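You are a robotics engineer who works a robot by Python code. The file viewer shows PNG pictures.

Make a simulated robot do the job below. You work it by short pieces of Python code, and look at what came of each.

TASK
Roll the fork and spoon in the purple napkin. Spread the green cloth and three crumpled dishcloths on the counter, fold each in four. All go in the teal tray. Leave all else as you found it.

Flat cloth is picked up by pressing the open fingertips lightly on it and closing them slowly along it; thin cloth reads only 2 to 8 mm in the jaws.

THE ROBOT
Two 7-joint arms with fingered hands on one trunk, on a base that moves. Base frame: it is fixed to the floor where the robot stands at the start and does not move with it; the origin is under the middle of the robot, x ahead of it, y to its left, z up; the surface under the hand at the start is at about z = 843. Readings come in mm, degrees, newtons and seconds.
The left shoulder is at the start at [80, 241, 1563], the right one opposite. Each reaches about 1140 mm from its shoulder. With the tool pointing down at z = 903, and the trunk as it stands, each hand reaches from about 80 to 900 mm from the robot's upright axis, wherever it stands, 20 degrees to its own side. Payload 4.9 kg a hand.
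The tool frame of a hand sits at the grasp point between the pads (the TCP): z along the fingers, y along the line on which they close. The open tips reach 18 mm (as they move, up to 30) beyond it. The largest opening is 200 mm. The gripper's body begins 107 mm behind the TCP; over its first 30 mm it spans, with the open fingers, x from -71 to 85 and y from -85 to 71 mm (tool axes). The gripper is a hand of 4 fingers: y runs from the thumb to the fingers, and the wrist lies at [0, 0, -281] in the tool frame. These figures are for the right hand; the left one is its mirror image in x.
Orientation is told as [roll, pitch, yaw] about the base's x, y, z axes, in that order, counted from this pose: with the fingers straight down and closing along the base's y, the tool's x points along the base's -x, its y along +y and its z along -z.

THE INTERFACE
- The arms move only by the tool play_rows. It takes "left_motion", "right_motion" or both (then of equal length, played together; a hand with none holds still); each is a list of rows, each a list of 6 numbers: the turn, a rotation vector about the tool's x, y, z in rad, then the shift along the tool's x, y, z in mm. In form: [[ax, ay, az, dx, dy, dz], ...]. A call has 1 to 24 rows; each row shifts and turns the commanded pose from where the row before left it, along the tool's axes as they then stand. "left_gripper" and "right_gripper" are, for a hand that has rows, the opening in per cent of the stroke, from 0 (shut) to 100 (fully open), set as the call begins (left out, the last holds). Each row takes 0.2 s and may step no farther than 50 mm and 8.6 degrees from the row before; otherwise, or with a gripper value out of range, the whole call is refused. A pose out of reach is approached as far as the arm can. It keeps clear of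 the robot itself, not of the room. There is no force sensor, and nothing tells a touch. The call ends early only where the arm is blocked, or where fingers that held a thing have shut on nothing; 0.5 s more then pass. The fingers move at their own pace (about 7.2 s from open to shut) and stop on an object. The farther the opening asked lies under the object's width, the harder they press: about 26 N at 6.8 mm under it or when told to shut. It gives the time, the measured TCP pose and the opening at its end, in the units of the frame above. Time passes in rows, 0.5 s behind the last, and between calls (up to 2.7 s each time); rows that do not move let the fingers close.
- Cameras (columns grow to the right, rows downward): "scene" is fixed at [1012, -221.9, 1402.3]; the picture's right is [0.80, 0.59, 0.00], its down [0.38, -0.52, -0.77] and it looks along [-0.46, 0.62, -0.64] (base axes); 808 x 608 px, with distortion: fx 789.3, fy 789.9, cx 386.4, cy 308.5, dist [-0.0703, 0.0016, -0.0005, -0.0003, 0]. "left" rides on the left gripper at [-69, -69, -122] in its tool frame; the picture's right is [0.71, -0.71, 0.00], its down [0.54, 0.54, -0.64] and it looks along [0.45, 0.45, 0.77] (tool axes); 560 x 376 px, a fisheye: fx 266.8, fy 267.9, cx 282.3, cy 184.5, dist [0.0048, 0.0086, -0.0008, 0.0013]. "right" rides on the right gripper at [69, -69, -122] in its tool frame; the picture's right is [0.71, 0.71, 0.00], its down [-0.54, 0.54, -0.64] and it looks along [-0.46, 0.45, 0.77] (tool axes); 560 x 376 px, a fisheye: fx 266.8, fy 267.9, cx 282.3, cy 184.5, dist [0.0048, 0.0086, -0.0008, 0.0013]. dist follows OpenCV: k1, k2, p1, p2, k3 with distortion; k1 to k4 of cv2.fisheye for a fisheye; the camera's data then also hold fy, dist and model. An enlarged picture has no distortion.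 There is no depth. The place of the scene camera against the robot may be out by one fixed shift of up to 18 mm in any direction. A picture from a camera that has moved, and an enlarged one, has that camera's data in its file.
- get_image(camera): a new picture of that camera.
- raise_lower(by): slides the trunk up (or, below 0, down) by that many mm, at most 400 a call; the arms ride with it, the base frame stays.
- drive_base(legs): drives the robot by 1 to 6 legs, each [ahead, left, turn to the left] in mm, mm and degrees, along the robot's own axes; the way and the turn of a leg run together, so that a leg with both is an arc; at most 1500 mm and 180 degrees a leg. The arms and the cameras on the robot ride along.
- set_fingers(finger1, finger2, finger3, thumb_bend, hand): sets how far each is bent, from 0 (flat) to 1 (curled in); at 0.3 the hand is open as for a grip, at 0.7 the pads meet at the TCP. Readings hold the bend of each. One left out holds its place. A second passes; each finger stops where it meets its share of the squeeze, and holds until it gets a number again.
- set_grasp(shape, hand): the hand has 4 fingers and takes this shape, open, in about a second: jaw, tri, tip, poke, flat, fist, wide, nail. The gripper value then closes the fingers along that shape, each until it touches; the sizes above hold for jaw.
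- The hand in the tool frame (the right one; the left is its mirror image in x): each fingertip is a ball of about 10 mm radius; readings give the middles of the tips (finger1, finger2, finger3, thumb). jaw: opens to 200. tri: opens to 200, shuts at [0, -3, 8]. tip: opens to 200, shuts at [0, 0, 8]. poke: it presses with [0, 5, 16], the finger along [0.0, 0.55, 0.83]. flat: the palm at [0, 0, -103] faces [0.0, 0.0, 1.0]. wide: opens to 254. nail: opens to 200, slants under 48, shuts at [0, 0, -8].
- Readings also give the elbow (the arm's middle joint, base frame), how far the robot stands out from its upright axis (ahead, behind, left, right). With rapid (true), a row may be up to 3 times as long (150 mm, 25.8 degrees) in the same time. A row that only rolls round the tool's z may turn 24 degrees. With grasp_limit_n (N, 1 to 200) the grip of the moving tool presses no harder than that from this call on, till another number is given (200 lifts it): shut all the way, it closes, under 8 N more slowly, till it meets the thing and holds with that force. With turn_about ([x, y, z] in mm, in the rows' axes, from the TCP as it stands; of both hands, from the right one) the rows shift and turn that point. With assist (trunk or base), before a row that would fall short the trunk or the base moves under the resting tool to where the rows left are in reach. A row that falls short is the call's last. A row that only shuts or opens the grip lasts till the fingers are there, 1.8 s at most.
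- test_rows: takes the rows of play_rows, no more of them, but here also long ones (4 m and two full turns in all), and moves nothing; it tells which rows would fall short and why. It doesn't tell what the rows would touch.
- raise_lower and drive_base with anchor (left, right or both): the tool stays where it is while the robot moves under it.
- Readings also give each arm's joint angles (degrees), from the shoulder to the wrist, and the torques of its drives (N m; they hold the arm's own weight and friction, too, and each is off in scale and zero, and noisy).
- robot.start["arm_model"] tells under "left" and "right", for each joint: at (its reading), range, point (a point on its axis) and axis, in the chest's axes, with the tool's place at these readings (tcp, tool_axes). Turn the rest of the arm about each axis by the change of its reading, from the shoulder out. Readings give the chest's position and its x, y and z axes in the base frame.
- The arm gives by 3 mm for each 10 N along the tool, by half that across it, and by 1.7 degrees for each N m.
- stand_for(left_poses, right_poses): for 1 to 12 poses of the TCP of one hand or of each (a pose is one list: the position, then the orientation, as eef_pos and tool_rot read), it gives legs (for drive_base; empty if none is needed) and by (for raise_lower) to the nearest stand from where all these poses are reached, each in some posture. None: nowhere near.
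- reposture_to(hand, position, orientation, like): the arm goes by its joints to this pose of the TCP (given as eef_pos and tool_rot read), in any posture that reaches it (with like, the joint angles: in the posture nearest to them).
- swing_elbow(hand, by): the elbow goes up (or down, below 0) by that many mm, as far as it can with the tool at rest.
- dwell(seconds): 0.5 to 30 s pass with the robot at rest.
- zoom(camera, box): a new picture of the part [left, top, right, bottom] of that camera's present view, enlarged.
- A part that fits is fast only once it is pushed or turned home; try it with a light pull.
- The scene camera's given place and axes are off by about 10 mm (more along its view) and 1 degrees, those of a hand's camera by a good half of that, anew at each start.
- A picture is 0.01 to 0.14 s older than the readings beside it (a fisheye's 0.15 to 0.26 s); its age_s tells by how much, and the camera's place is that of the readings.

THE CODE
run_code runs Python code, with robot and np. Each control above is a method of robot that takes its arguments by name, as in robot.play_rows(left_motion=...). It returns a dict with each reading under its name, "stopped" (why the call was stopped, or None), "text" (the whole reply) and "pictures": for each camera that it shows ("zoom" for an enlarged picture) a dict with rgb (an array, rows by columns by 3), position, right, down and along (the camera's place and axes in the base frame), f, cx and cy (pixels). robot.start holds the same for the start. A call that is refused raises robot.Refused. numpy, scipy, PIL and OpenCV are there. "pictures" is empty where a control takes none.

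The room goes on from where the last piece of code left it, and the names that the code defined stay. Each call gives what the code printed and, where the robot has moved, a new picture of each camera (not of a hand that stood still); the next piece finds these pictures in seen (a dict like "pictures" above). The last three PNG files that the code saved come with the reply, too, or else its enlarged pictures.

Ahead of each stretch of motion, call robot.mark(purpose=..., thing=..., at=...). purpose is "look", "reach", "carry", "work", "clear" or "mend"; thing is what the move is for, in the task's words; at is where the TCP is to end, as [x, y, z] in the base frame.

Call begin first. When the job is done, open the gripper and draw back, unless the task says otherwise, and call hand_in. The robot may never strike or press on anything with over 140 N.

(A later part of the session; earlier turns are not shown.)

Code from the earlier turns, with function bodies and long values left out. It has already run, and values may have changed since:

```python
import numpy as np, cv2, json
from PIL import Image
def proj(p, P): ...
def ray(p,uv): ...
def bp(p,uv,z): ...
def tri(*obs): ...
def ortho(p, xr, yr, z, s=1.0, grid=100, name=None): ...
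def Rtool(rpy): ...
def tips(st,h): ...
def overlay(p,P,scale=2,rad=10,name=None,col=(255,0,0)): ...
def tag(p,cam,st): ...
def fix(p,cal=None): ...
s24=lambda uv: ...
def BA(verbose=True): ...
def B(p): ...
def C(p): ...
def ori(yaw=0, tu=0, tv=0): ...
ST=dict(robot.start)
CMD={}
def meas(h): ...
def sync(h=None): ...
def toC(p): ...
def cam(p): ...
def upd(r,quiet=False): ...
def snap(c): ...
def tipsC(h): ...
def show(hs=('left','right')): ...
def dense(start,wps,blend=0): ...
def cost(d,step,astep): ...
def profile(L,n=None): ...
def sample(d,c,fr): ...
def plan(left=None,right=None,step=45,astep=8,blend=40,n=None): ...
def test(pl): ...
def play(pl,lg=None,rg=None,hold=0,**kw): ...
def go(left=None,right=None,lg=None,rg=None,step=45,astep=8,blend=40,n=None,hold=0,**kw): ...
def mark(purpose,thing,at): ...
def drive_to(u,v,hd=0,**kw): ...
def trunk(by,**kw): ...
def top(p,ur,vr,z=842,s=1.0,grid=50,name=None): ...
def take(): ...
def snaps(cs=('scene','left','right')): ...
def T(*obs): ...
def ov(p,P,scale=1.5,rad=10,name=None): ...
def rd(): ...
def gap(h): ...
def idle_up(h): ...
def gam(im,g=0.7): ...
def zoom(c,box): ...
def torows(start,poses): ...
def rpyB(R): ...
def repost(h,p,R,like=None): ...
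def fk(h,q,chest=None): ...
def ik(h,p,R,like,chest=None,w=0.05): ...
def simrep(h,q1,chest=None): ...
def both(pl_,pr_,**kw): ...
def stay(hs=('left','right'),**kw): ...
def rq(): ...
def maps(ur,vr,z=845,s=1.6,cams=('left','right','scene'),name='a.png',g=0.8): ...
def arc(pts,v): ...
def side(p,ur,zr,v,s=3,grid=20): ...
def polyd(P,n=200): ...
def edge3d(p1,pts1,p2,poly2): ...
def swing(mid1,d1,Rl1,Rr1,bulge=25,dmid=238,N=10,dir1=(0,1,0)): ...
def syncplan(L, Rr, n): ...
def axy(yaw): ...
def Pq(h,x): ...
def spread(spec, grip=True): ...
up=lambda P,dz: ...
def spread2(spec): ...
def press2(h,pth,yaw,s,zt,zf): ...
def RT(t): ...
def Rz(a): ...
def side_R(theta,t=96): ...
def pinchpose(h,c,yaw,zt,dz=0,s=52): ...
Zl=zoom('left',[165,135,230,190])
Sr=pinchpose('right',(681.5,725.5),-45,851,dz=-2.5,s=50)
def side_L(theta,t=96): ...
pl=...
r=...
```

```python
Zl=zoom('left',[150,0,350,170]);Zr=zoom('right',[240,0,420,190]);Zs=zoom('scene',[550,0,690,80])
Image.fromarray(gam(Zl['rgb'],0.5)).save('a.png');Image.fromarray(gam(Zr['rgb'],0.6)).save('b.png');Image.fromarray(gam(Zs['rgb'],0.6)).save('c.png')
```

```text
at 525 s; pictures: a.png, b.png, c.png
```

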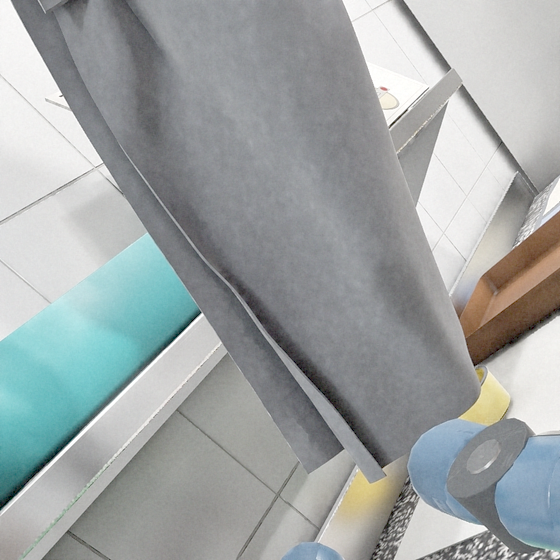

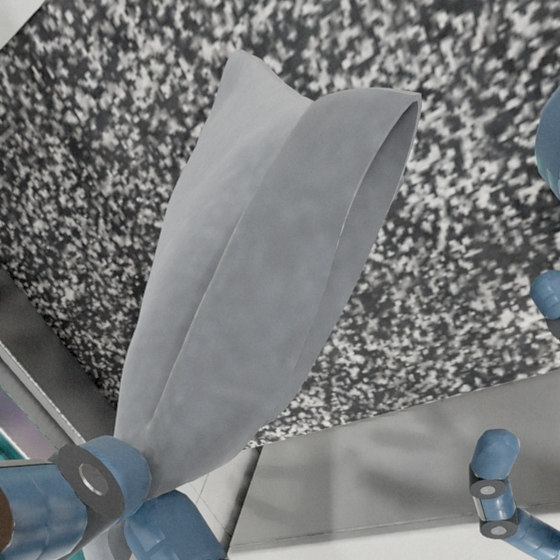

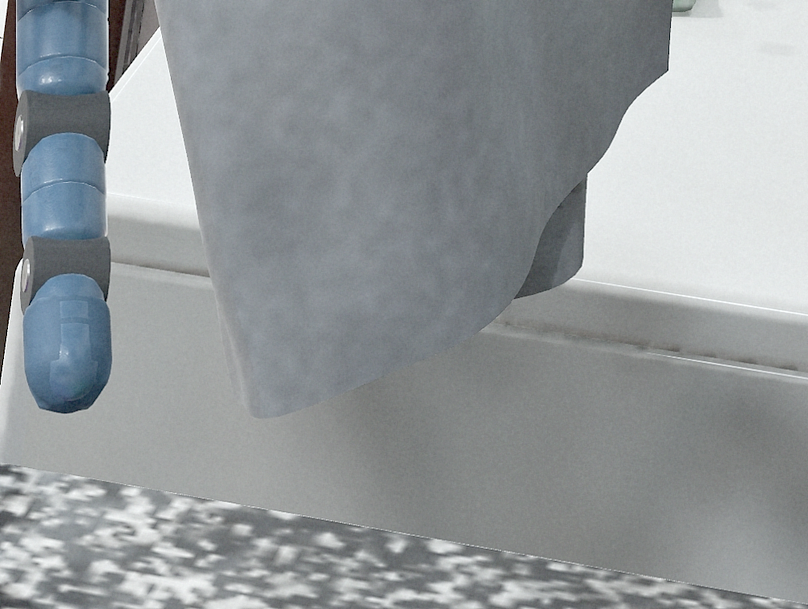

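```python
for a_ in [(385,477),(308,473),(478,395),(372,483)]:
    for b_ in [(668,70),(583,270),(265,417)]:
        X,res=T((Zl,a_),(Zs,b_))
        if res.max()<12: print(a_,b_,np.round(X),np.round(res,1),np.round(proj(cam(Zr),X[None])[0]))
for a_ in [(420,93),(240,50)]:
    for p2,b_ in [(Zs,(668,70)),(Zs,(583,270)),(Zs,(265,417)),(Zl,(385,477)),(Zl,(308,473)),(Zl,(478,395)),(Zl,(20,12)),(Zl,(65,2))]:
        X,res=T((Zr,a_),(p2,b_))
        if res.max()<10: print('r',a_,b_,np.round(X),np.round(res,1))
Z2=zoom('left',[230,90,320,170]);Image.fromarray(gam(Z2['rgb'],0.5)).save('a.png')
Z3=zoom('left',[120,0,230,70]);Image.fromarray(gam(Z3['rgb'],0.5)).save('b.png')
```

```text
(385, 477) (583, 270) [ 841.  530. 1029.] [4.4 4.4] [241. 247.]
(308, 473) (668, 70) [ 849.  558. 1065.] [0.8 0.8] [236. 324.]
(478, 395) (265, 417) [ 793.  470. 1016.] [0.8 0.8] [274.  85.]
(372, 483) (583, 270) [ 843.  536. 1030.] [0.6 0.5] [241. 257.]
r (240, 50) (265, 417) [ 797.  448. 1026.] [0.3 0.3]
r (240, 50) (478, 395) [ 804.  450. 1007.] [0.4 0.4]
at 525 s; pictures: a.png, b.png
```

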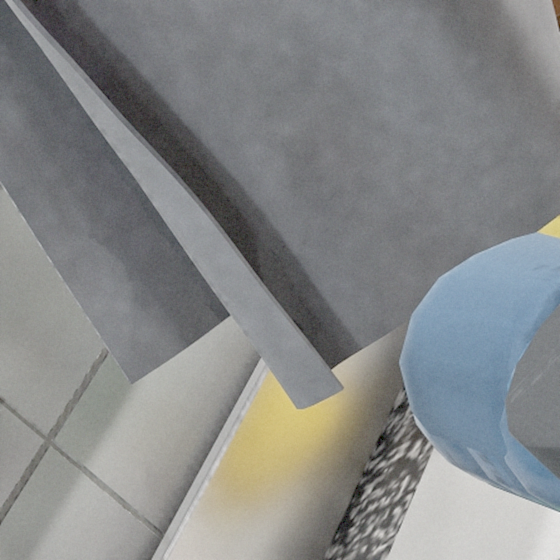

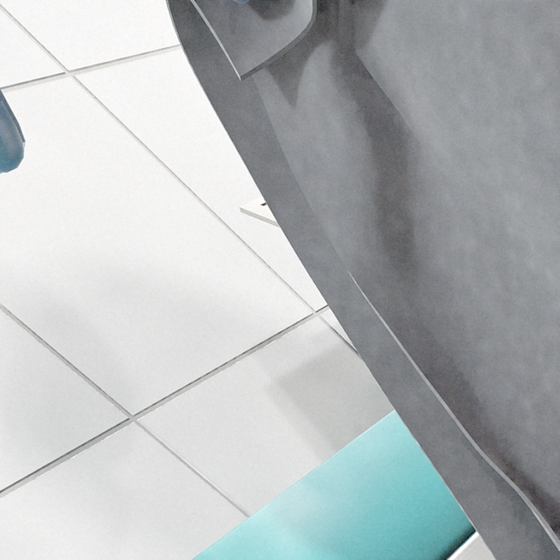

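```python
pl=plan(right=[((778,480,1296),ori(62,22))],left=[((706,690,1085),side_L(-68))],astep=6);r=test(pl)
if 'short' not in r['text']:
    mark('mend','grey dishcloth, free corner',(750,570,1080))
    r=play(pl);show()
```

```text
every row is in reach
left fingertips at the last pose, as now bent (base frame): [[522.0, 849.0, 1229.0], [564.0, 833.0, 1086.0], [540.0, 824.0, 939.0], [523.0, 806.0, 1086.0]]
right fingertips at the last pose, as now bent (base frame): [[631.0, 526.0, 1270.0], [649.0, 642.0, 1284.0], [684.0, 749.0, 1310.0], [665.0, 636.0, 1291.0]]
left tcp [ 704.3  689.3 1085.6] err [-1.7 -0.7  0.6] 0.3 w 28.5 tip q [56.5, -6.0, -24.4, 75.6, 89.8, -100.7, -19.3] elbow [ 275.  756. 1238.]
right tcp [ 778.1  480.3 1296.6] err [0.1 0.3 0.6] 0.4 w 0.0 tip q [25.5, 106.2, -120.4, 126.4, 60.5, -61.6, -41.5] elbow [ 673.  135. 1791.]
t 527.8 base [186. 534.] -0.5 chest z 1686.7
at 528 s; pictures: scene, right, left
```

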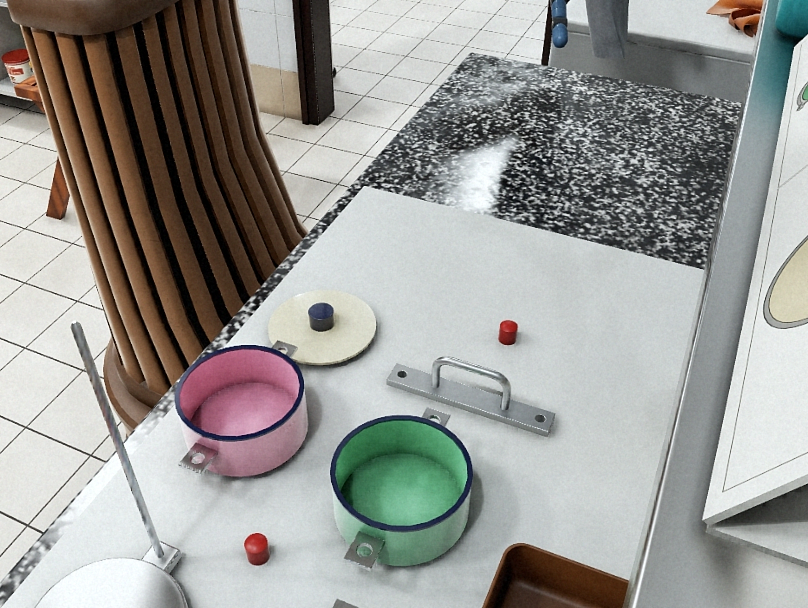

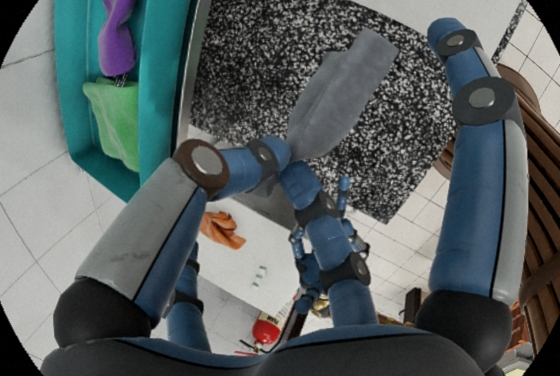

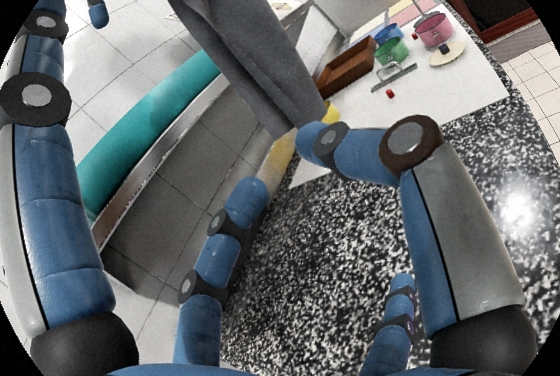

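```python
Zl=zoom('left',[180,0,380,170]);Zr=zoom('right',[200,0,420,200]);Zs=zoom('scene',[550,0,690,80])
Image.fromarray(gam(Zl['rgb'],0.5)).save('a.png');Image.fromarray(gam(Zr['rgb'],0.6)).save('b.png');Image.fromarray(gam(Zs['rgb'],0.6)).save('c.png')
```

```text
at 528 s; pictures: a.png, b.png, c.png
```

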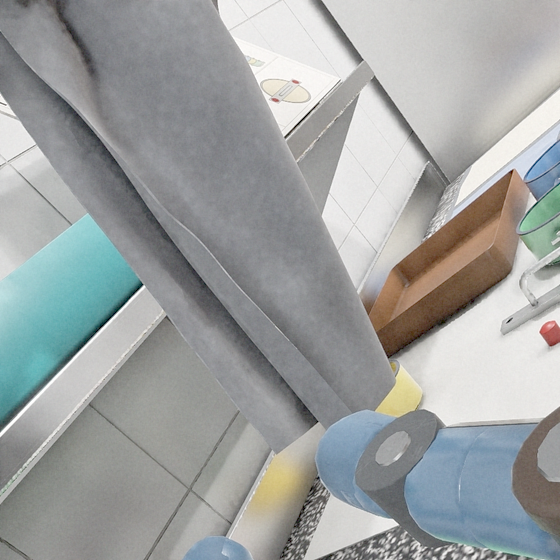

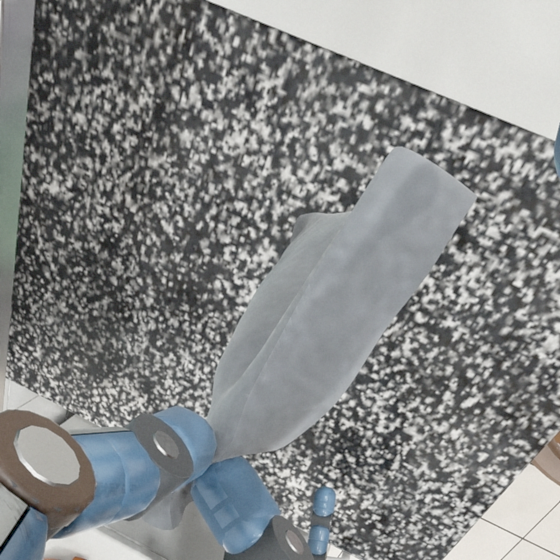

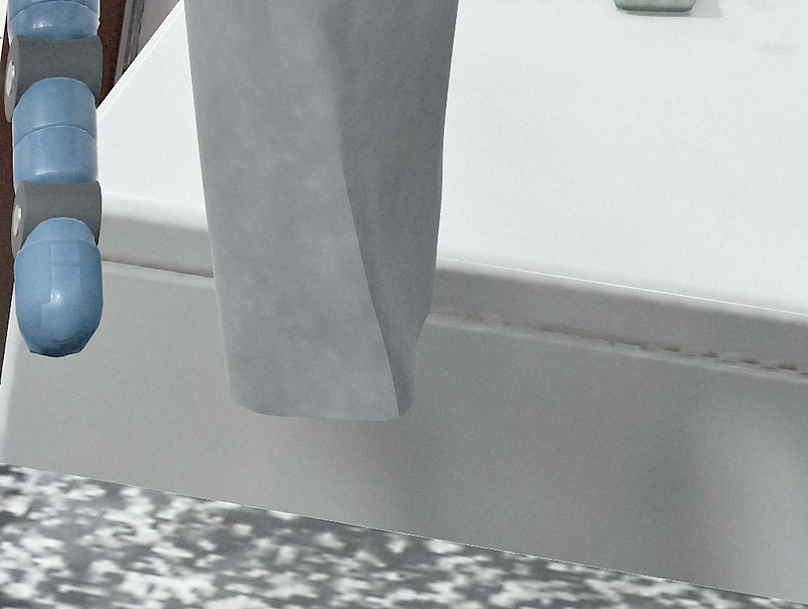

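```python
pp=tipsC('right')[[1,3]].mean(0);print(pp)
for z in range(1045,1095,8):
    X=bp(cam(Zl),(277,453),z);print(z,np.round(X),round(np.linalg.norm(X-pp)),np.round(proj(cam(Zr),X[None])[0]),np.round(proj(cam(Zs),X[None])[0]))
print(T((Zl,(396,380)),(Zs,(240,410))),T((Zr,(476,195)),(Zs,(240,410))),T((Zr,(398,146)),(Zs,(402,418))))
Zl2=zoom('left',[180,0,380,170]);Image.fromarray(gam(Zl2['rgb'],0.5)).save('a.png')
```

```text
[ 780.38191288  481.25673185 1288.30823579]
1045 [ 842.  527. 1045.] 255 [226. 316.] [585. 215.]
1053 [ 822.  548. 1053.] 248 [238. 357.] [511. 127.]
1061 [ 801.  569. 1061.] 245 [250. 398.] [440.  42.]
1069 [ 781.  590. 1069.] 245 [261. 437.] [371. -41.]
1077 [ 760.  612. 1077.] 249 [272. 475.] [ 304. -121.]
1085 [ 740.  633. 1085.] 257 [282. 512.] [ 239. -198.]
1093 [ 719.  654. 1093.] 268 [293. 549.] [ 177. -273.]
(array([ 789.1,  463.8, 1019. ]), array([0.4, 0.4])) (array([ 763.7,  408.7, 1043.2]), array([34., 34.])) (array([ 805. ,  401.4, 1046.3]), array([23.8, 23.8]))
at 528 s; pictures: a.png
```

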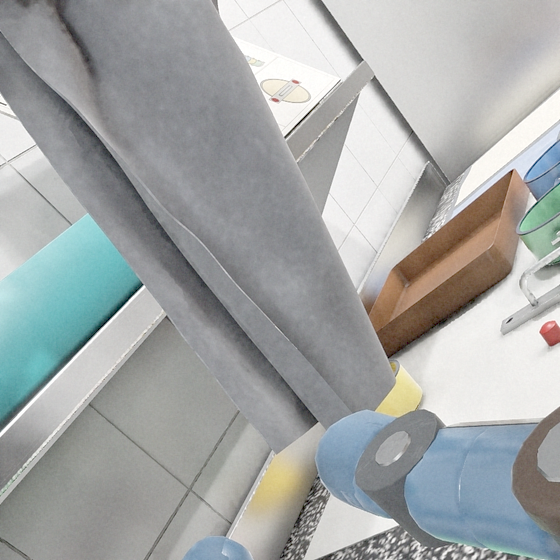

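```python
Zl_prev=Zl
pl=plan(left=[((792,655,1078),side_L(-90))],step=25);r=test(pl)
if 'short' not in r['text']:
    r=play(pl,lg=15);show()
    Zl=zoom('left',[170,20,370,200]);Image.fromarray(gam(Zl['rgb'],0.5)).save('a.png')
```

```text
every row is in reach
left fingertips at the last pose, as now bent (base frame): [[623.0, 838.0, 1222.0], [656.0, 808.0, 1079.0], [631.0, 808.0, 932.0], [608.0, 797.0, 1079.0]]
left tcp [ 790.2  654.  1078.1] err [-1.8 -1.   0.1] 0.3 w 28.5 tip q [35.7, 23.9, -39.0, 39.9, 108.4, -100.0, -29.9] elbow [ 453.  875. 1292.]
right tcp [ 777.5  480.9 1296. ] err [-0.5  0.9  0. ] 0.5 w 0.0 tip q [25.4, 106.0, -120.5, 126.7, 60.1, -61.8, -41.1] elbow [ 674.  136. 1791.]
t 529.8 base [186. 534.] -0.4 chest z 1687.8
at 530 s; pictures: scene, left, a.png
```

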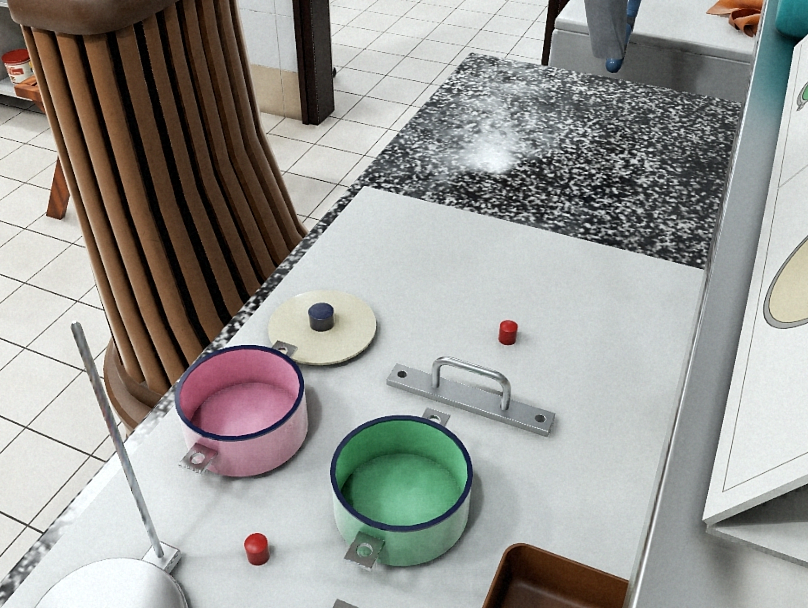

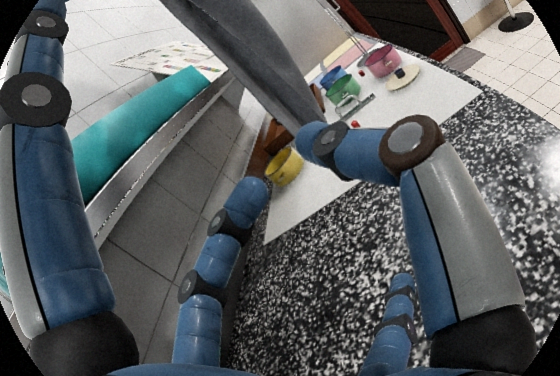

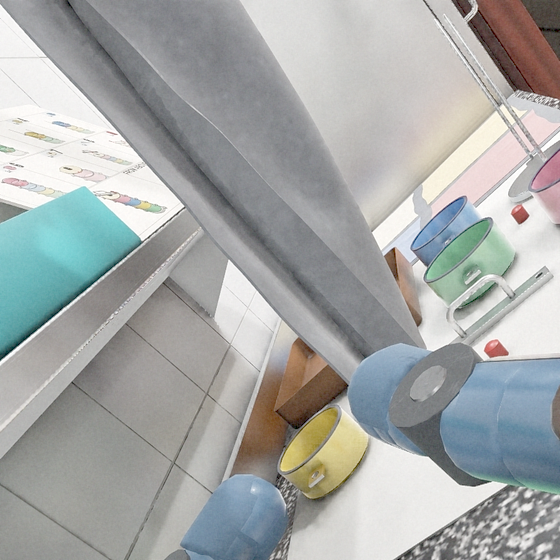

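```python
Zl=zoom('left',[170,20,370,200]);Image.fromarray(gam(Zl['rgb'],0.5)).save('a.png')
for z in range(1053,1080,3):
    X=bp(cam(Zl_prev),(277,453),z);print(z,np.round(X),np.round(proj(cam(Zl),X[None])[0]))
poly=[(0,5),(100,120),(200,225),(290,320),(350,385),(380,418)]
print('edge');E=edge3d(Zl_prev,[(277,453),(240,408),(190,345),(140,280),(70,188),(10,105)],Zl,poly)
print('hem fold');E=edge3d(Zl_prev,[(320,425),(270,365),(210,295),(150,205)],Zl,[(90,0),(150,105),(215,185),(280,260),(345,330),(375,355)])
print('lower edge');print([np.round(bp(cam(Zl_prev),(318,425),z)) for z in (1065,1055,1045)])
```

```text
1053 [ 822.  548. 1053.] [324. 413.]
1056 [ 814.  556. 1056.] [331. 406.]
1059 [ 806.  564. 1059.] [339. 398.]
1062 [ 799.  572. 1062.] [348. 390.]
1065 [ 791.  580. 1065.] [358. 380.]
1068 [ 783.  588. 1068.] [368. 370.]
1071 [ 776.  596. 1071.] [380. 358.]
1074 [ 768.  604. 1074.] [394. 345.]
1077 [ 760.  612. 1077.] [409. 331.]
edge
(277, 453) [ 796.1  574.6 1063. ] [0. 0.]
(240, 408) [ 796.5  569.3 1090.2] [0.2 0.2]
(190, 345) [ 798.3  560.1 1125.2] [0.1 0.1]
(140, 280) [ 800.8  549.4 1159. ] [0.2 0.2]
(70, 188) [ 802.2  537.  1204.5] [0.2 0.2]
(10, 105) [ 806.9  518.5 1236.5] [8. 8.]
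hem fold
(320, 425) [ 790.9  542.5 1053.4] [2.3 2.3]
(270, 365) [ 794.9  532.8 1089. ] [0.1 0.1]
(210, 295) [ 793.9  529.5 1132.3] [0.1 0.1]
(150, 205) [ 793.   516.2 1177.7] [0.1 0.2]
lower edge
[array([ 763.,  578., 1065.]), array([ 785.,  552., 1055.]), array([ 806.,  525., 1045.])]
at 531 s; pictures: a.png
```

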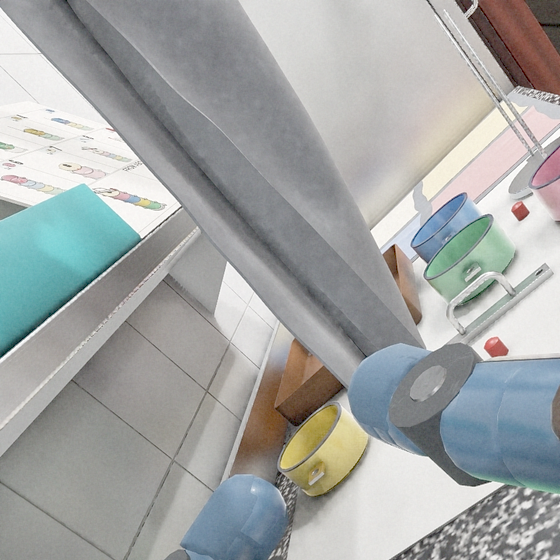

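```python
R=side_L(-90,94);tip=np.array([798.5,558.5,1074]);tcp=tip-8*R[:,2]
r=go(left=[(tcp,R)],step=25);show();print(tipsC('left')[[1,3]])
Zl=zoom('left',[200,70,370,240]);Image.fromarray(gam(Zl['rgb'],0.5)).save('a.png')
```

```text
left tcp [ 796.3  565.9 1073.6] err [-2.2 -0.6  0.2] 0.3 w 28.5 tip q [28.8, 20.6, -38.0, 45.6, 108.0, -91.2, -27.6] elbow [ 444.  842. 1281.]
right tcp [ 777.7  480.9 1296.1] err [-0.3  0.9  0.1] 0.4 w 0.0 tip q [25.4, 106.0, -120.5, 126.6, 60.2, -61.8, -41.2] elbow [ 674.  136. 1791.]
t 532.9 base [186. 534.] -0.5 chest z 1687.7
[[ 821.52089415  557.30210255 1074.19679615]
 [ 772.82256449  558.19122799 1074.34560612]]
at 533 s; pictures: scene, left, a.png
```

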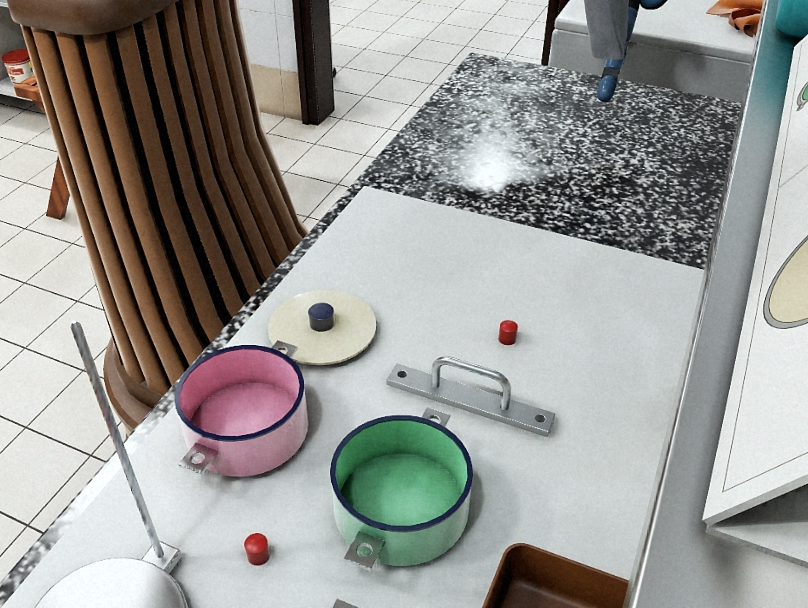

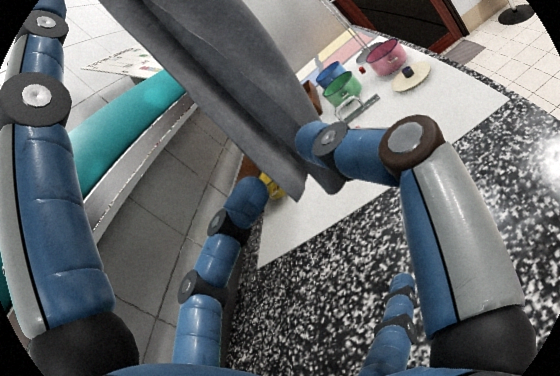

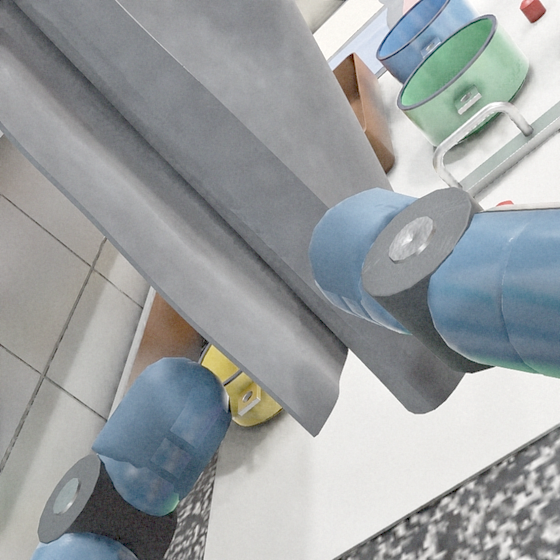

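```python
A,res=T((Zl_prev,(277,453)),(Zl,(314,437)));print(A,res)
if abs(A[1]-575)<7:
    r=stay(['left'],lg=0,grasp_limit_n=10);print(gap('left'),ST['left_fingertips'])
    Zl=zoom('left',[200,70,370,240]);Image.fromarray(gam(Zl['rgb'],0.5)).save('a.png')
```

```text
[ 795.3  576.5 1062.8] [1. 1.]
20.1 [[-132.3, 0.3, -1.8], [-0.3, 8.6, 11.6], [130.2, 0.4, -1.5], [-0.1, -11.5, 12.1]]
at 535 s; pictures: scene, left, a.png
```

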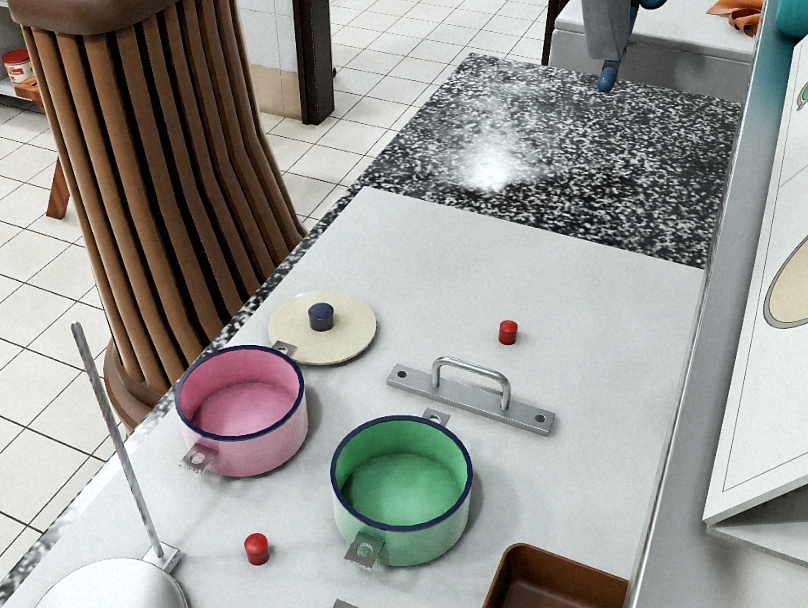

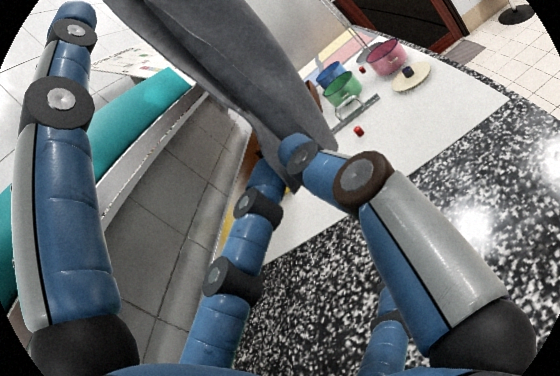

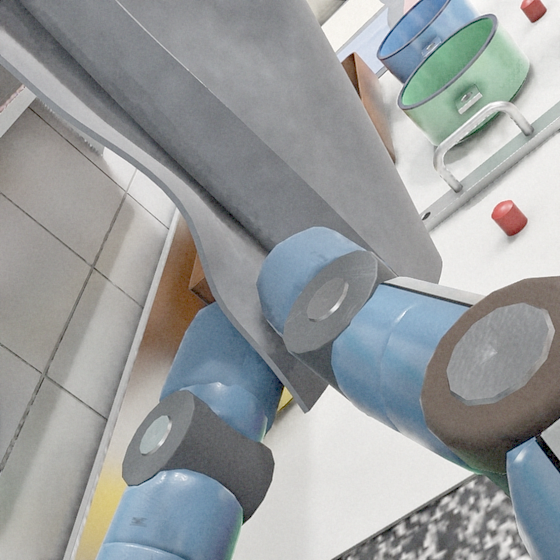

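```python
dv=np.array([8,220,20.]);dv/=np.linalg.norm(dv)
L,Rr=swing((780,588,1272),222,ori(-101,25),ori(35,22),bulge=0,dmid=220,N=20,dir1=dv)
pl=syncplan(L,Rr,17);r=test(pl)
tl=np.array([[-116,0,6],[0,10,10],[116,0,6],[0,-10,10]]);tr=np.array(ST['right_fingertips'])
print([round(np.linalg.norm((a+tl@Ra.T)[:,None]-(b+tr@Rb.T)[None],axis=-1).min()) for (a,Ra),(b,Rb) in zip(pl['left'],pl['right'])])
print(max(np.degrees(np.linalg.norm(x[:3])) for h in pl for x in np.array(torows(CMD[h],pl[h]))))
```

```text
every row is in reach
left fingertips at the last pose, as now bent (base frame): [[615.0, 723.0, 1278.0], [621.0, 851.0, 1282.0], [604.0, 976.0, 1299.0], [604.0, 851.0, 1274.0]]
right fingertips at the last pose, as now bent (base frame): [[582.0, 550.0, 1228.0], [647.0, 643.0, 1259.0], [724.0, 719.0, 1299.0], [659.0, 629.0, 1264.0]]
[122, 118, 114, 110, 107, 104, 103, 102, 103, 102, 101, 100, 100, 100, 100, 100, 100]
7.500121521631523
at 535 s; pictures: scene
```

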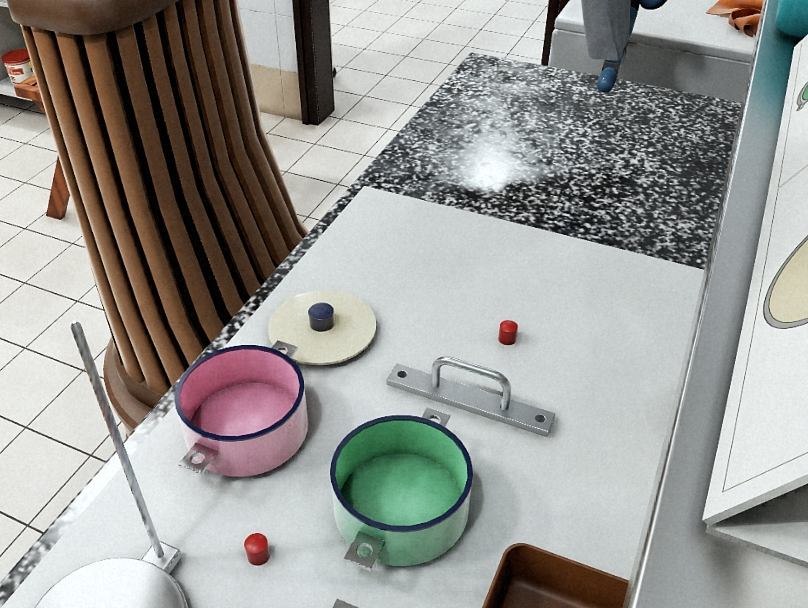

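```python
r=play(pl);show();print(gap('left'),gap('right'),ST['left_fingertips'])
```

```text
left tcp [ 778.7  697.7 1289.4] err [-2.  -0.8  0.1] 0.2 w 0.0 tip q [50.3, 18.5, -68.6, 133.2, 9.4, -115.4, 15.9] elbow [ 396.  869. 1268.]
right tcp [ 772.4  478.4 1269.5] err [-0.5  0.8  0.1] 0.6 w 0.0 tip q [28.3, 97.6, -118.1, 126.0, 55.4, -67.9, -17.3] elbow [ 674.  112. 1727.]
t 539.6 base [186. 534.] -0.5 chest z 1687.5
20.1 18.5 [[-114.3, 0.0, 6.3], [-0.3, 8.6, 11.6], [114.4, 0.3, 7.5], [-0.1, -11.5, 12.1]]
at 540 s; pictures: scene, right, left
```

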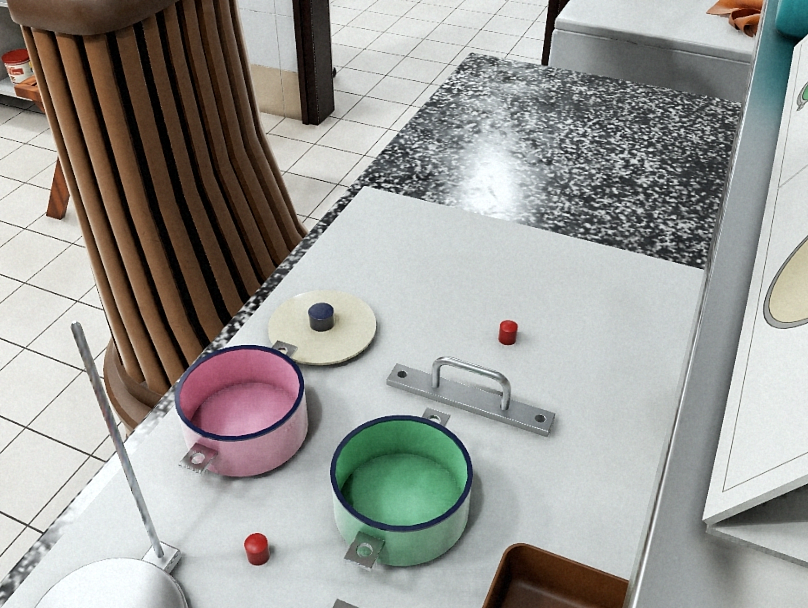

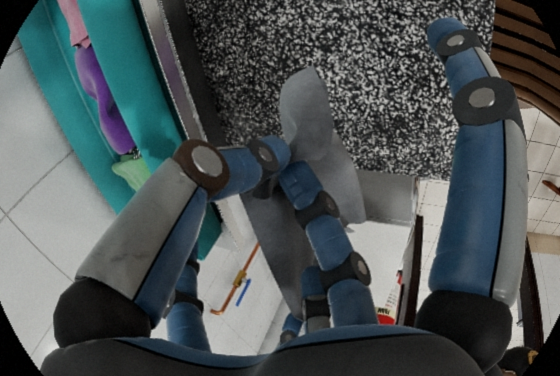

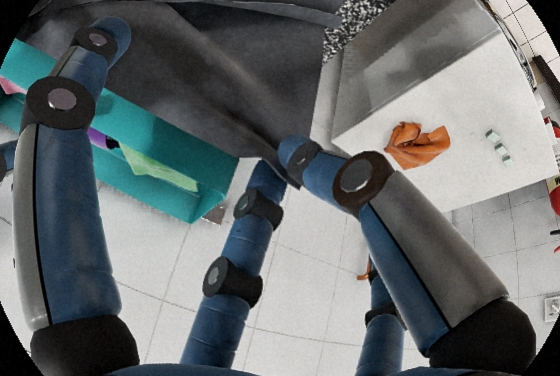

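```python
r=go(right=[((768,462,1275),ori(30,22))],rg=15,n=2)
pl=plan(right=[((745,400,1230),ori(-35,14,10)),((725,420,1130),ori(-85,12,45)),((730,500,1075),side_R(68))],step=35,blend=50);print(len(pl['right']));r=test(pl)
if 'short' not in r['text']:
    mark('mend','grey dishcloth, second corner',(770,650,1060))
    r=play(pl);show();print(gap('left'))
```

```text
25
every row is in reach
right fingertips at the last pose, as now bent (base frame): [[600.0, 617.0, 1220.0], [631.0, 650.0, 1076.0], [605.0, 648.0, 929.0], [581.0, 658.0, 1076.0]]
left tcp [ 778.8  698.3 1289.2] err [-1.8 -0.2 -0.1] 0.2 w 0.0 tip q [50.3, 18.6, -68.5, 132.8, 9.5, -115.2, 15.8] elbow [ 397.  870. 1269.]
right tcp [ 730.6  499.9 1074.6] err [ 0.6 -0.1 -0.4] 0.5 w 30.0 tip q [96.1, 21.5, -121.5, 74.1, 136.1, -58.5, -35.7] elbow [ 284.  145. 1264.]
t 548.0 base [186. 534.] -0.5 chest z 1687.7
20.1
at 548 s; pictures: scene, right
```

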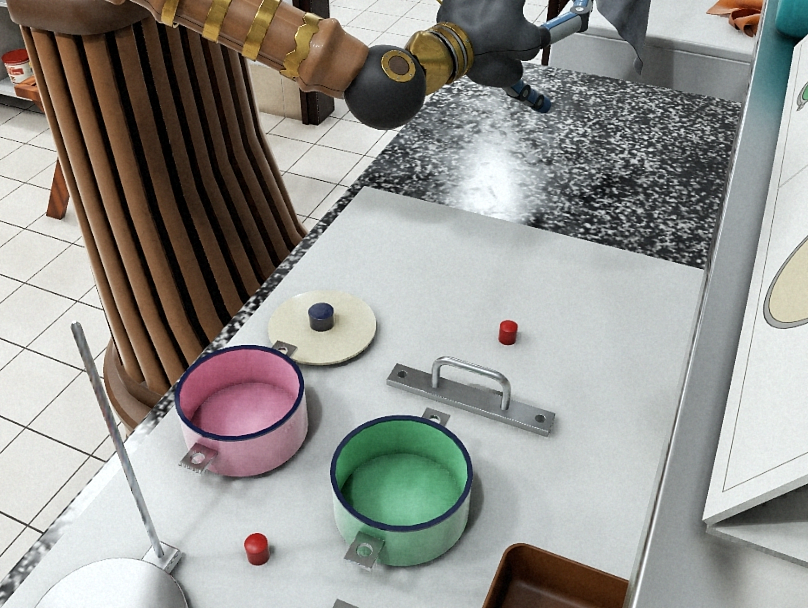

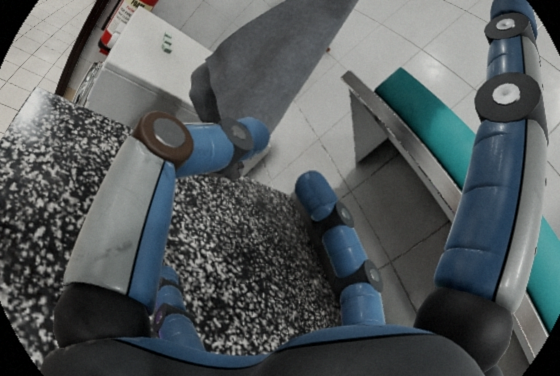

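```python
Zl=zoom('left',[200,0,420,210]);Zr=zoom('right',[170,0,370,170]);Zs=zoom('scene',[570,0,690,90])
Image.fromarray(gam(Zl['rgb'],0.55)).save('a.png');Image.fromarray(gam(Zr['rgb'],0.5)).save('b.png');Image.fromarray(gam(Zs['rgb'],0.6)).save('c.png')
```

```text
at 551 s; pictures: a.png, b.png, c.png
```

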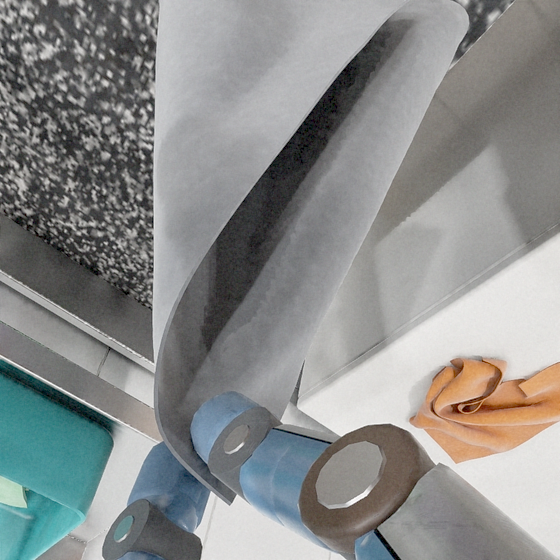

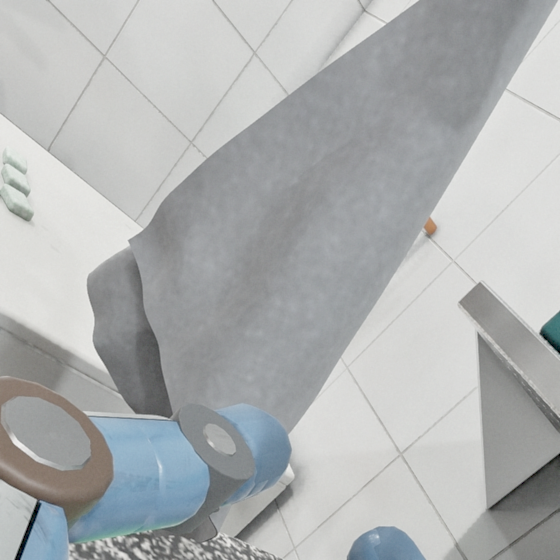

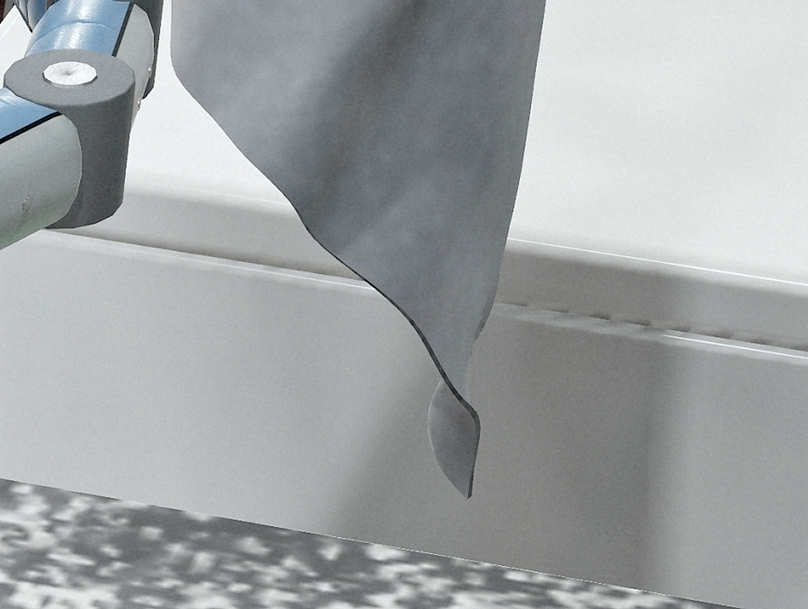

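```python
print('up');E1=edge3d(Zr,[(129,241),(150,222),(175,190),(240,130),(320,70),(400,12)],Zl,[(420,-8),(400,8),(350,65),(290,140),(230,218),(185,290),(163,340),(155,400)])
print('low');print(T((Zr,(213,543)),(Zs,(469,497))))
E2=edge3d(Zr,[(140,275),(148,320),(160,350),(170,410)],Zs,[(168,-60),(172,60),(185,88),(240,150),(290,200),(310,235),(410,320)])
```

```text
up
(129, 241) [ 729.2  716.6 1045.5] [1.3 1.3]
(150, 222) [ 728.9  712.8 1059.7] [0.2 0.2]
(175, 190) [ 728.   707.5 1079.2] [0.1 0.1]
(240, 130) [ 731.4  698.1 1117.1] [0.2 0.2]
(320, 70) [ 738.4  689.4 1154.5] [0.1 0.1]
(400, 12) [ 745.8  682.3 1187.8] [0.1 0.1]
low
(array([834.1, 635.3, 944.7]), array([8., 8.]))
(140, 275) [ 739.3  706.7 1026.3] [11.1 11.1]
(148, 320) [ 743.6  682.6 1026.2] [3.3 3.3]
(160, 350) [ 747.   662.1 1028.1] [0.1 0.1]
(170, 410) [ 755.5  635.7 1016.8] [0.1 0.1]
at 551 s; pictures: none, as the robot has not moved
```

```python
pl=plan(left=[((782,700,1296),ori(5,27))],right=[((680,545,1070),side_R(42))],astep=7);print(len(pl['left']));r=test(pl)
if 'short' not in r['text']:
    r=play(pl);show()
```

```text
17
right hand would fall short: row 11, 12, 13, 14, 15, 16 (row 11: joint 1, 3, 5 at its end (1 is at the shoulder); short by 6.0 mm and 2.0 degrees; another posture of the arm reaches the last pose; with assist the robot looks for a place from which the rows are in reach)
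left fingertips at the last pose, as now bent (base frame): [[710.0, 884.0, 1343.0], [613.0, 861.0, 1285.0], [516.0, 821.0, 1237.0], [619.0, 843.0, 1285.0]]
right fingertips at the last pose, as now bent (base frame): [[529.0, 655.0, 1214.0], [571.0, 671.0, 1071.0], [547.0, 681.0, 923.0], [530.0, 700.0, 1071.0]]
at 553 s; pictures: scene
```

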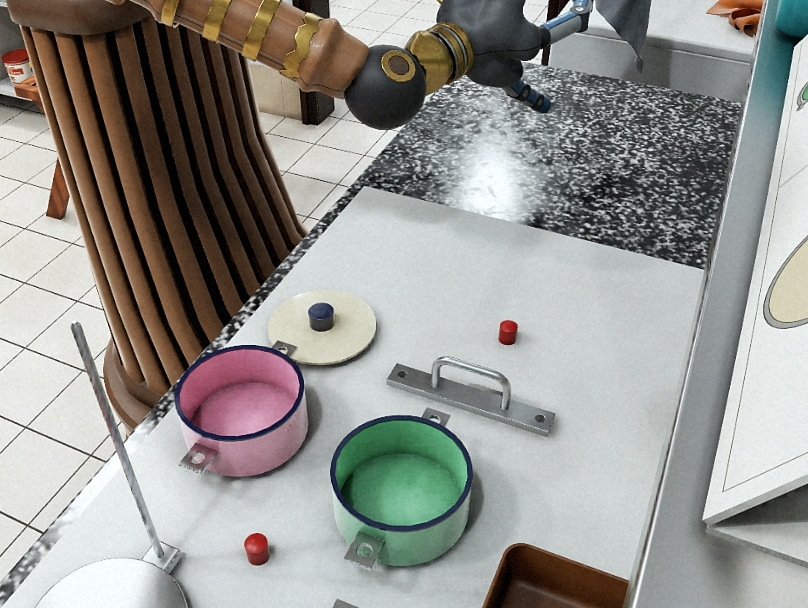

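```python
Zl=zoom('left',[230,0,450,210]);Zr=zoom('right',[170,0,370,170]);Zs=zoom('scene',[560,0,690,90])
Image.fromarray(gam(Zl['rgb'],0.55)).save('a.png');Image.fromarray(gam(Zr['rgb'],0.5)).save('b.png');Image.fromarray(gam(Zs['rgb'],0.6)).save('c.png')
```

```text
at 553 s; pictures: a.png, b.png, c.png
```

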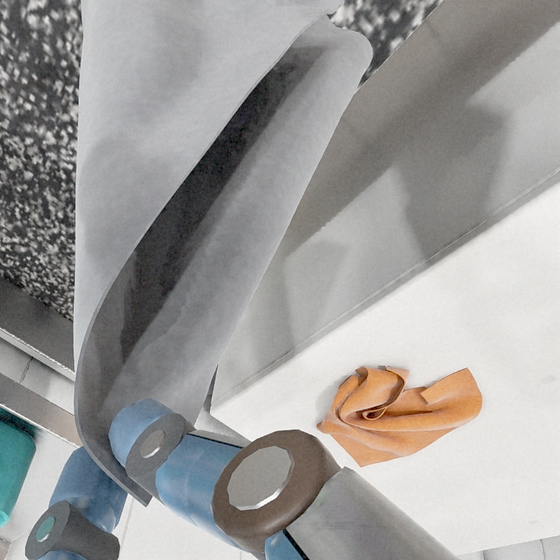

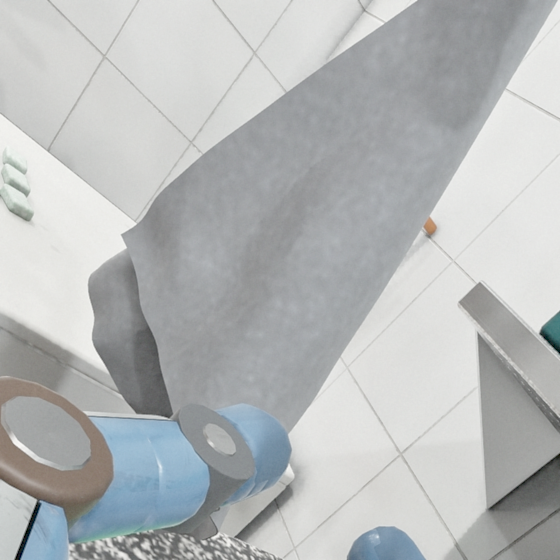

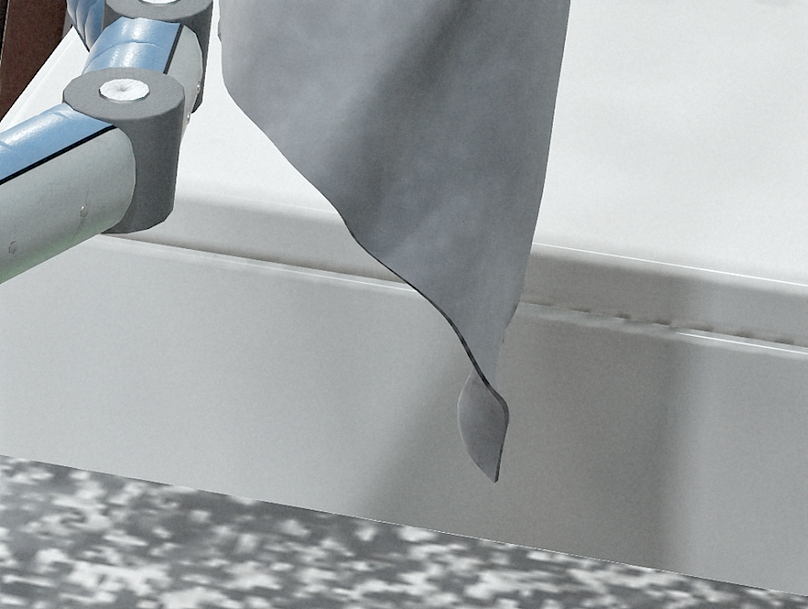

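```python
pl=plan(left=[((782,700,1296),ori(25,27))],right=[((730,525,1070),side_R(63))],astep=7.5);print(len(pl['left']));r=test(pl)
if 'short' not in r['text']:
    r=play(pl);show()
```

```text
18
every row is in reach
left fingertips at the last pose, as now bent (base frame): [[693.0, 920.0, 1338.0], [611.0, 860.0, 1284.0], [533.0, 786.0, 1242.0], [621.0, 845.0, 1287.0]]
right fingertips at the last pose, as now bent (base frame): [[592.0, 642.0, 1214.0], [625.0, 672.0, 1071.0], [600.0, 673.0, 924.0], [577.0, 684.0, 1071.0]]
left tcp [ 780.1  699.9 1296.1] err [-1.9 -0.1  0.1] 0.2 w 0.0 tip q [31.3, 10.5, -45.2, 134.0, 0.5, -115.1, 130.5] elbow [ 376.  806. 1253.]
right tcp [ 729.5  524.4 1070.6] err [-0.5 -0.6  0.6] 0.6 w 30.0 tip q [99.2, 21.5, -128.9, 76.1, 142.4, -51.1, -41.8] elbow [ 274.  149. 1262.]
t 556.7 base [186. 534.] -0.5 chest z 1687.3
at 557 s; pictures: scene, right, left
```

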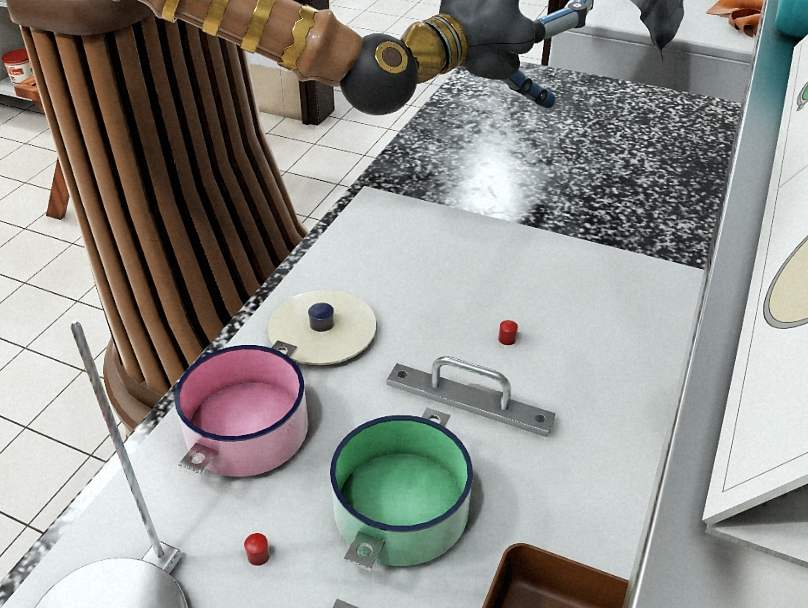

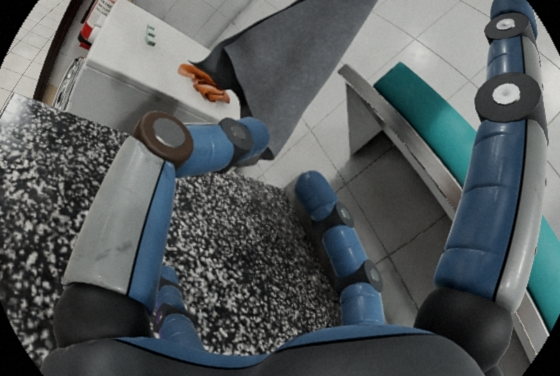

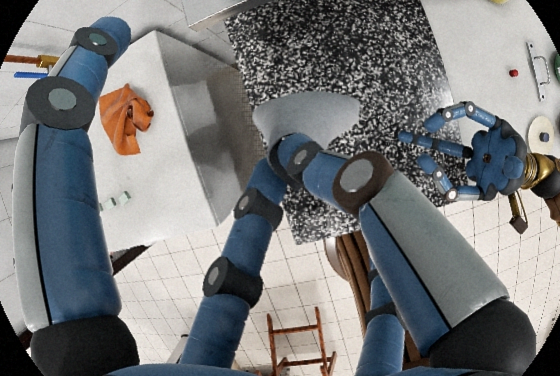

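```python
Zl=zoom('left',[235,60,395,210]);Zr=zoom('right',[170,0,380,170]);Zs=zoom('scene',[600,0,710,80])
Image.fromarray(gam(Zl['rgb'],0.7)).save('a.png');Image.fromarray(gam(Zr['rgb'],0.5)).save('b.png');Image.fromarray(gam(Zs['rgb'],0.6)).save('c.png')
```

```text
at 559 s; pictures: a.png, b.png, c.png
```

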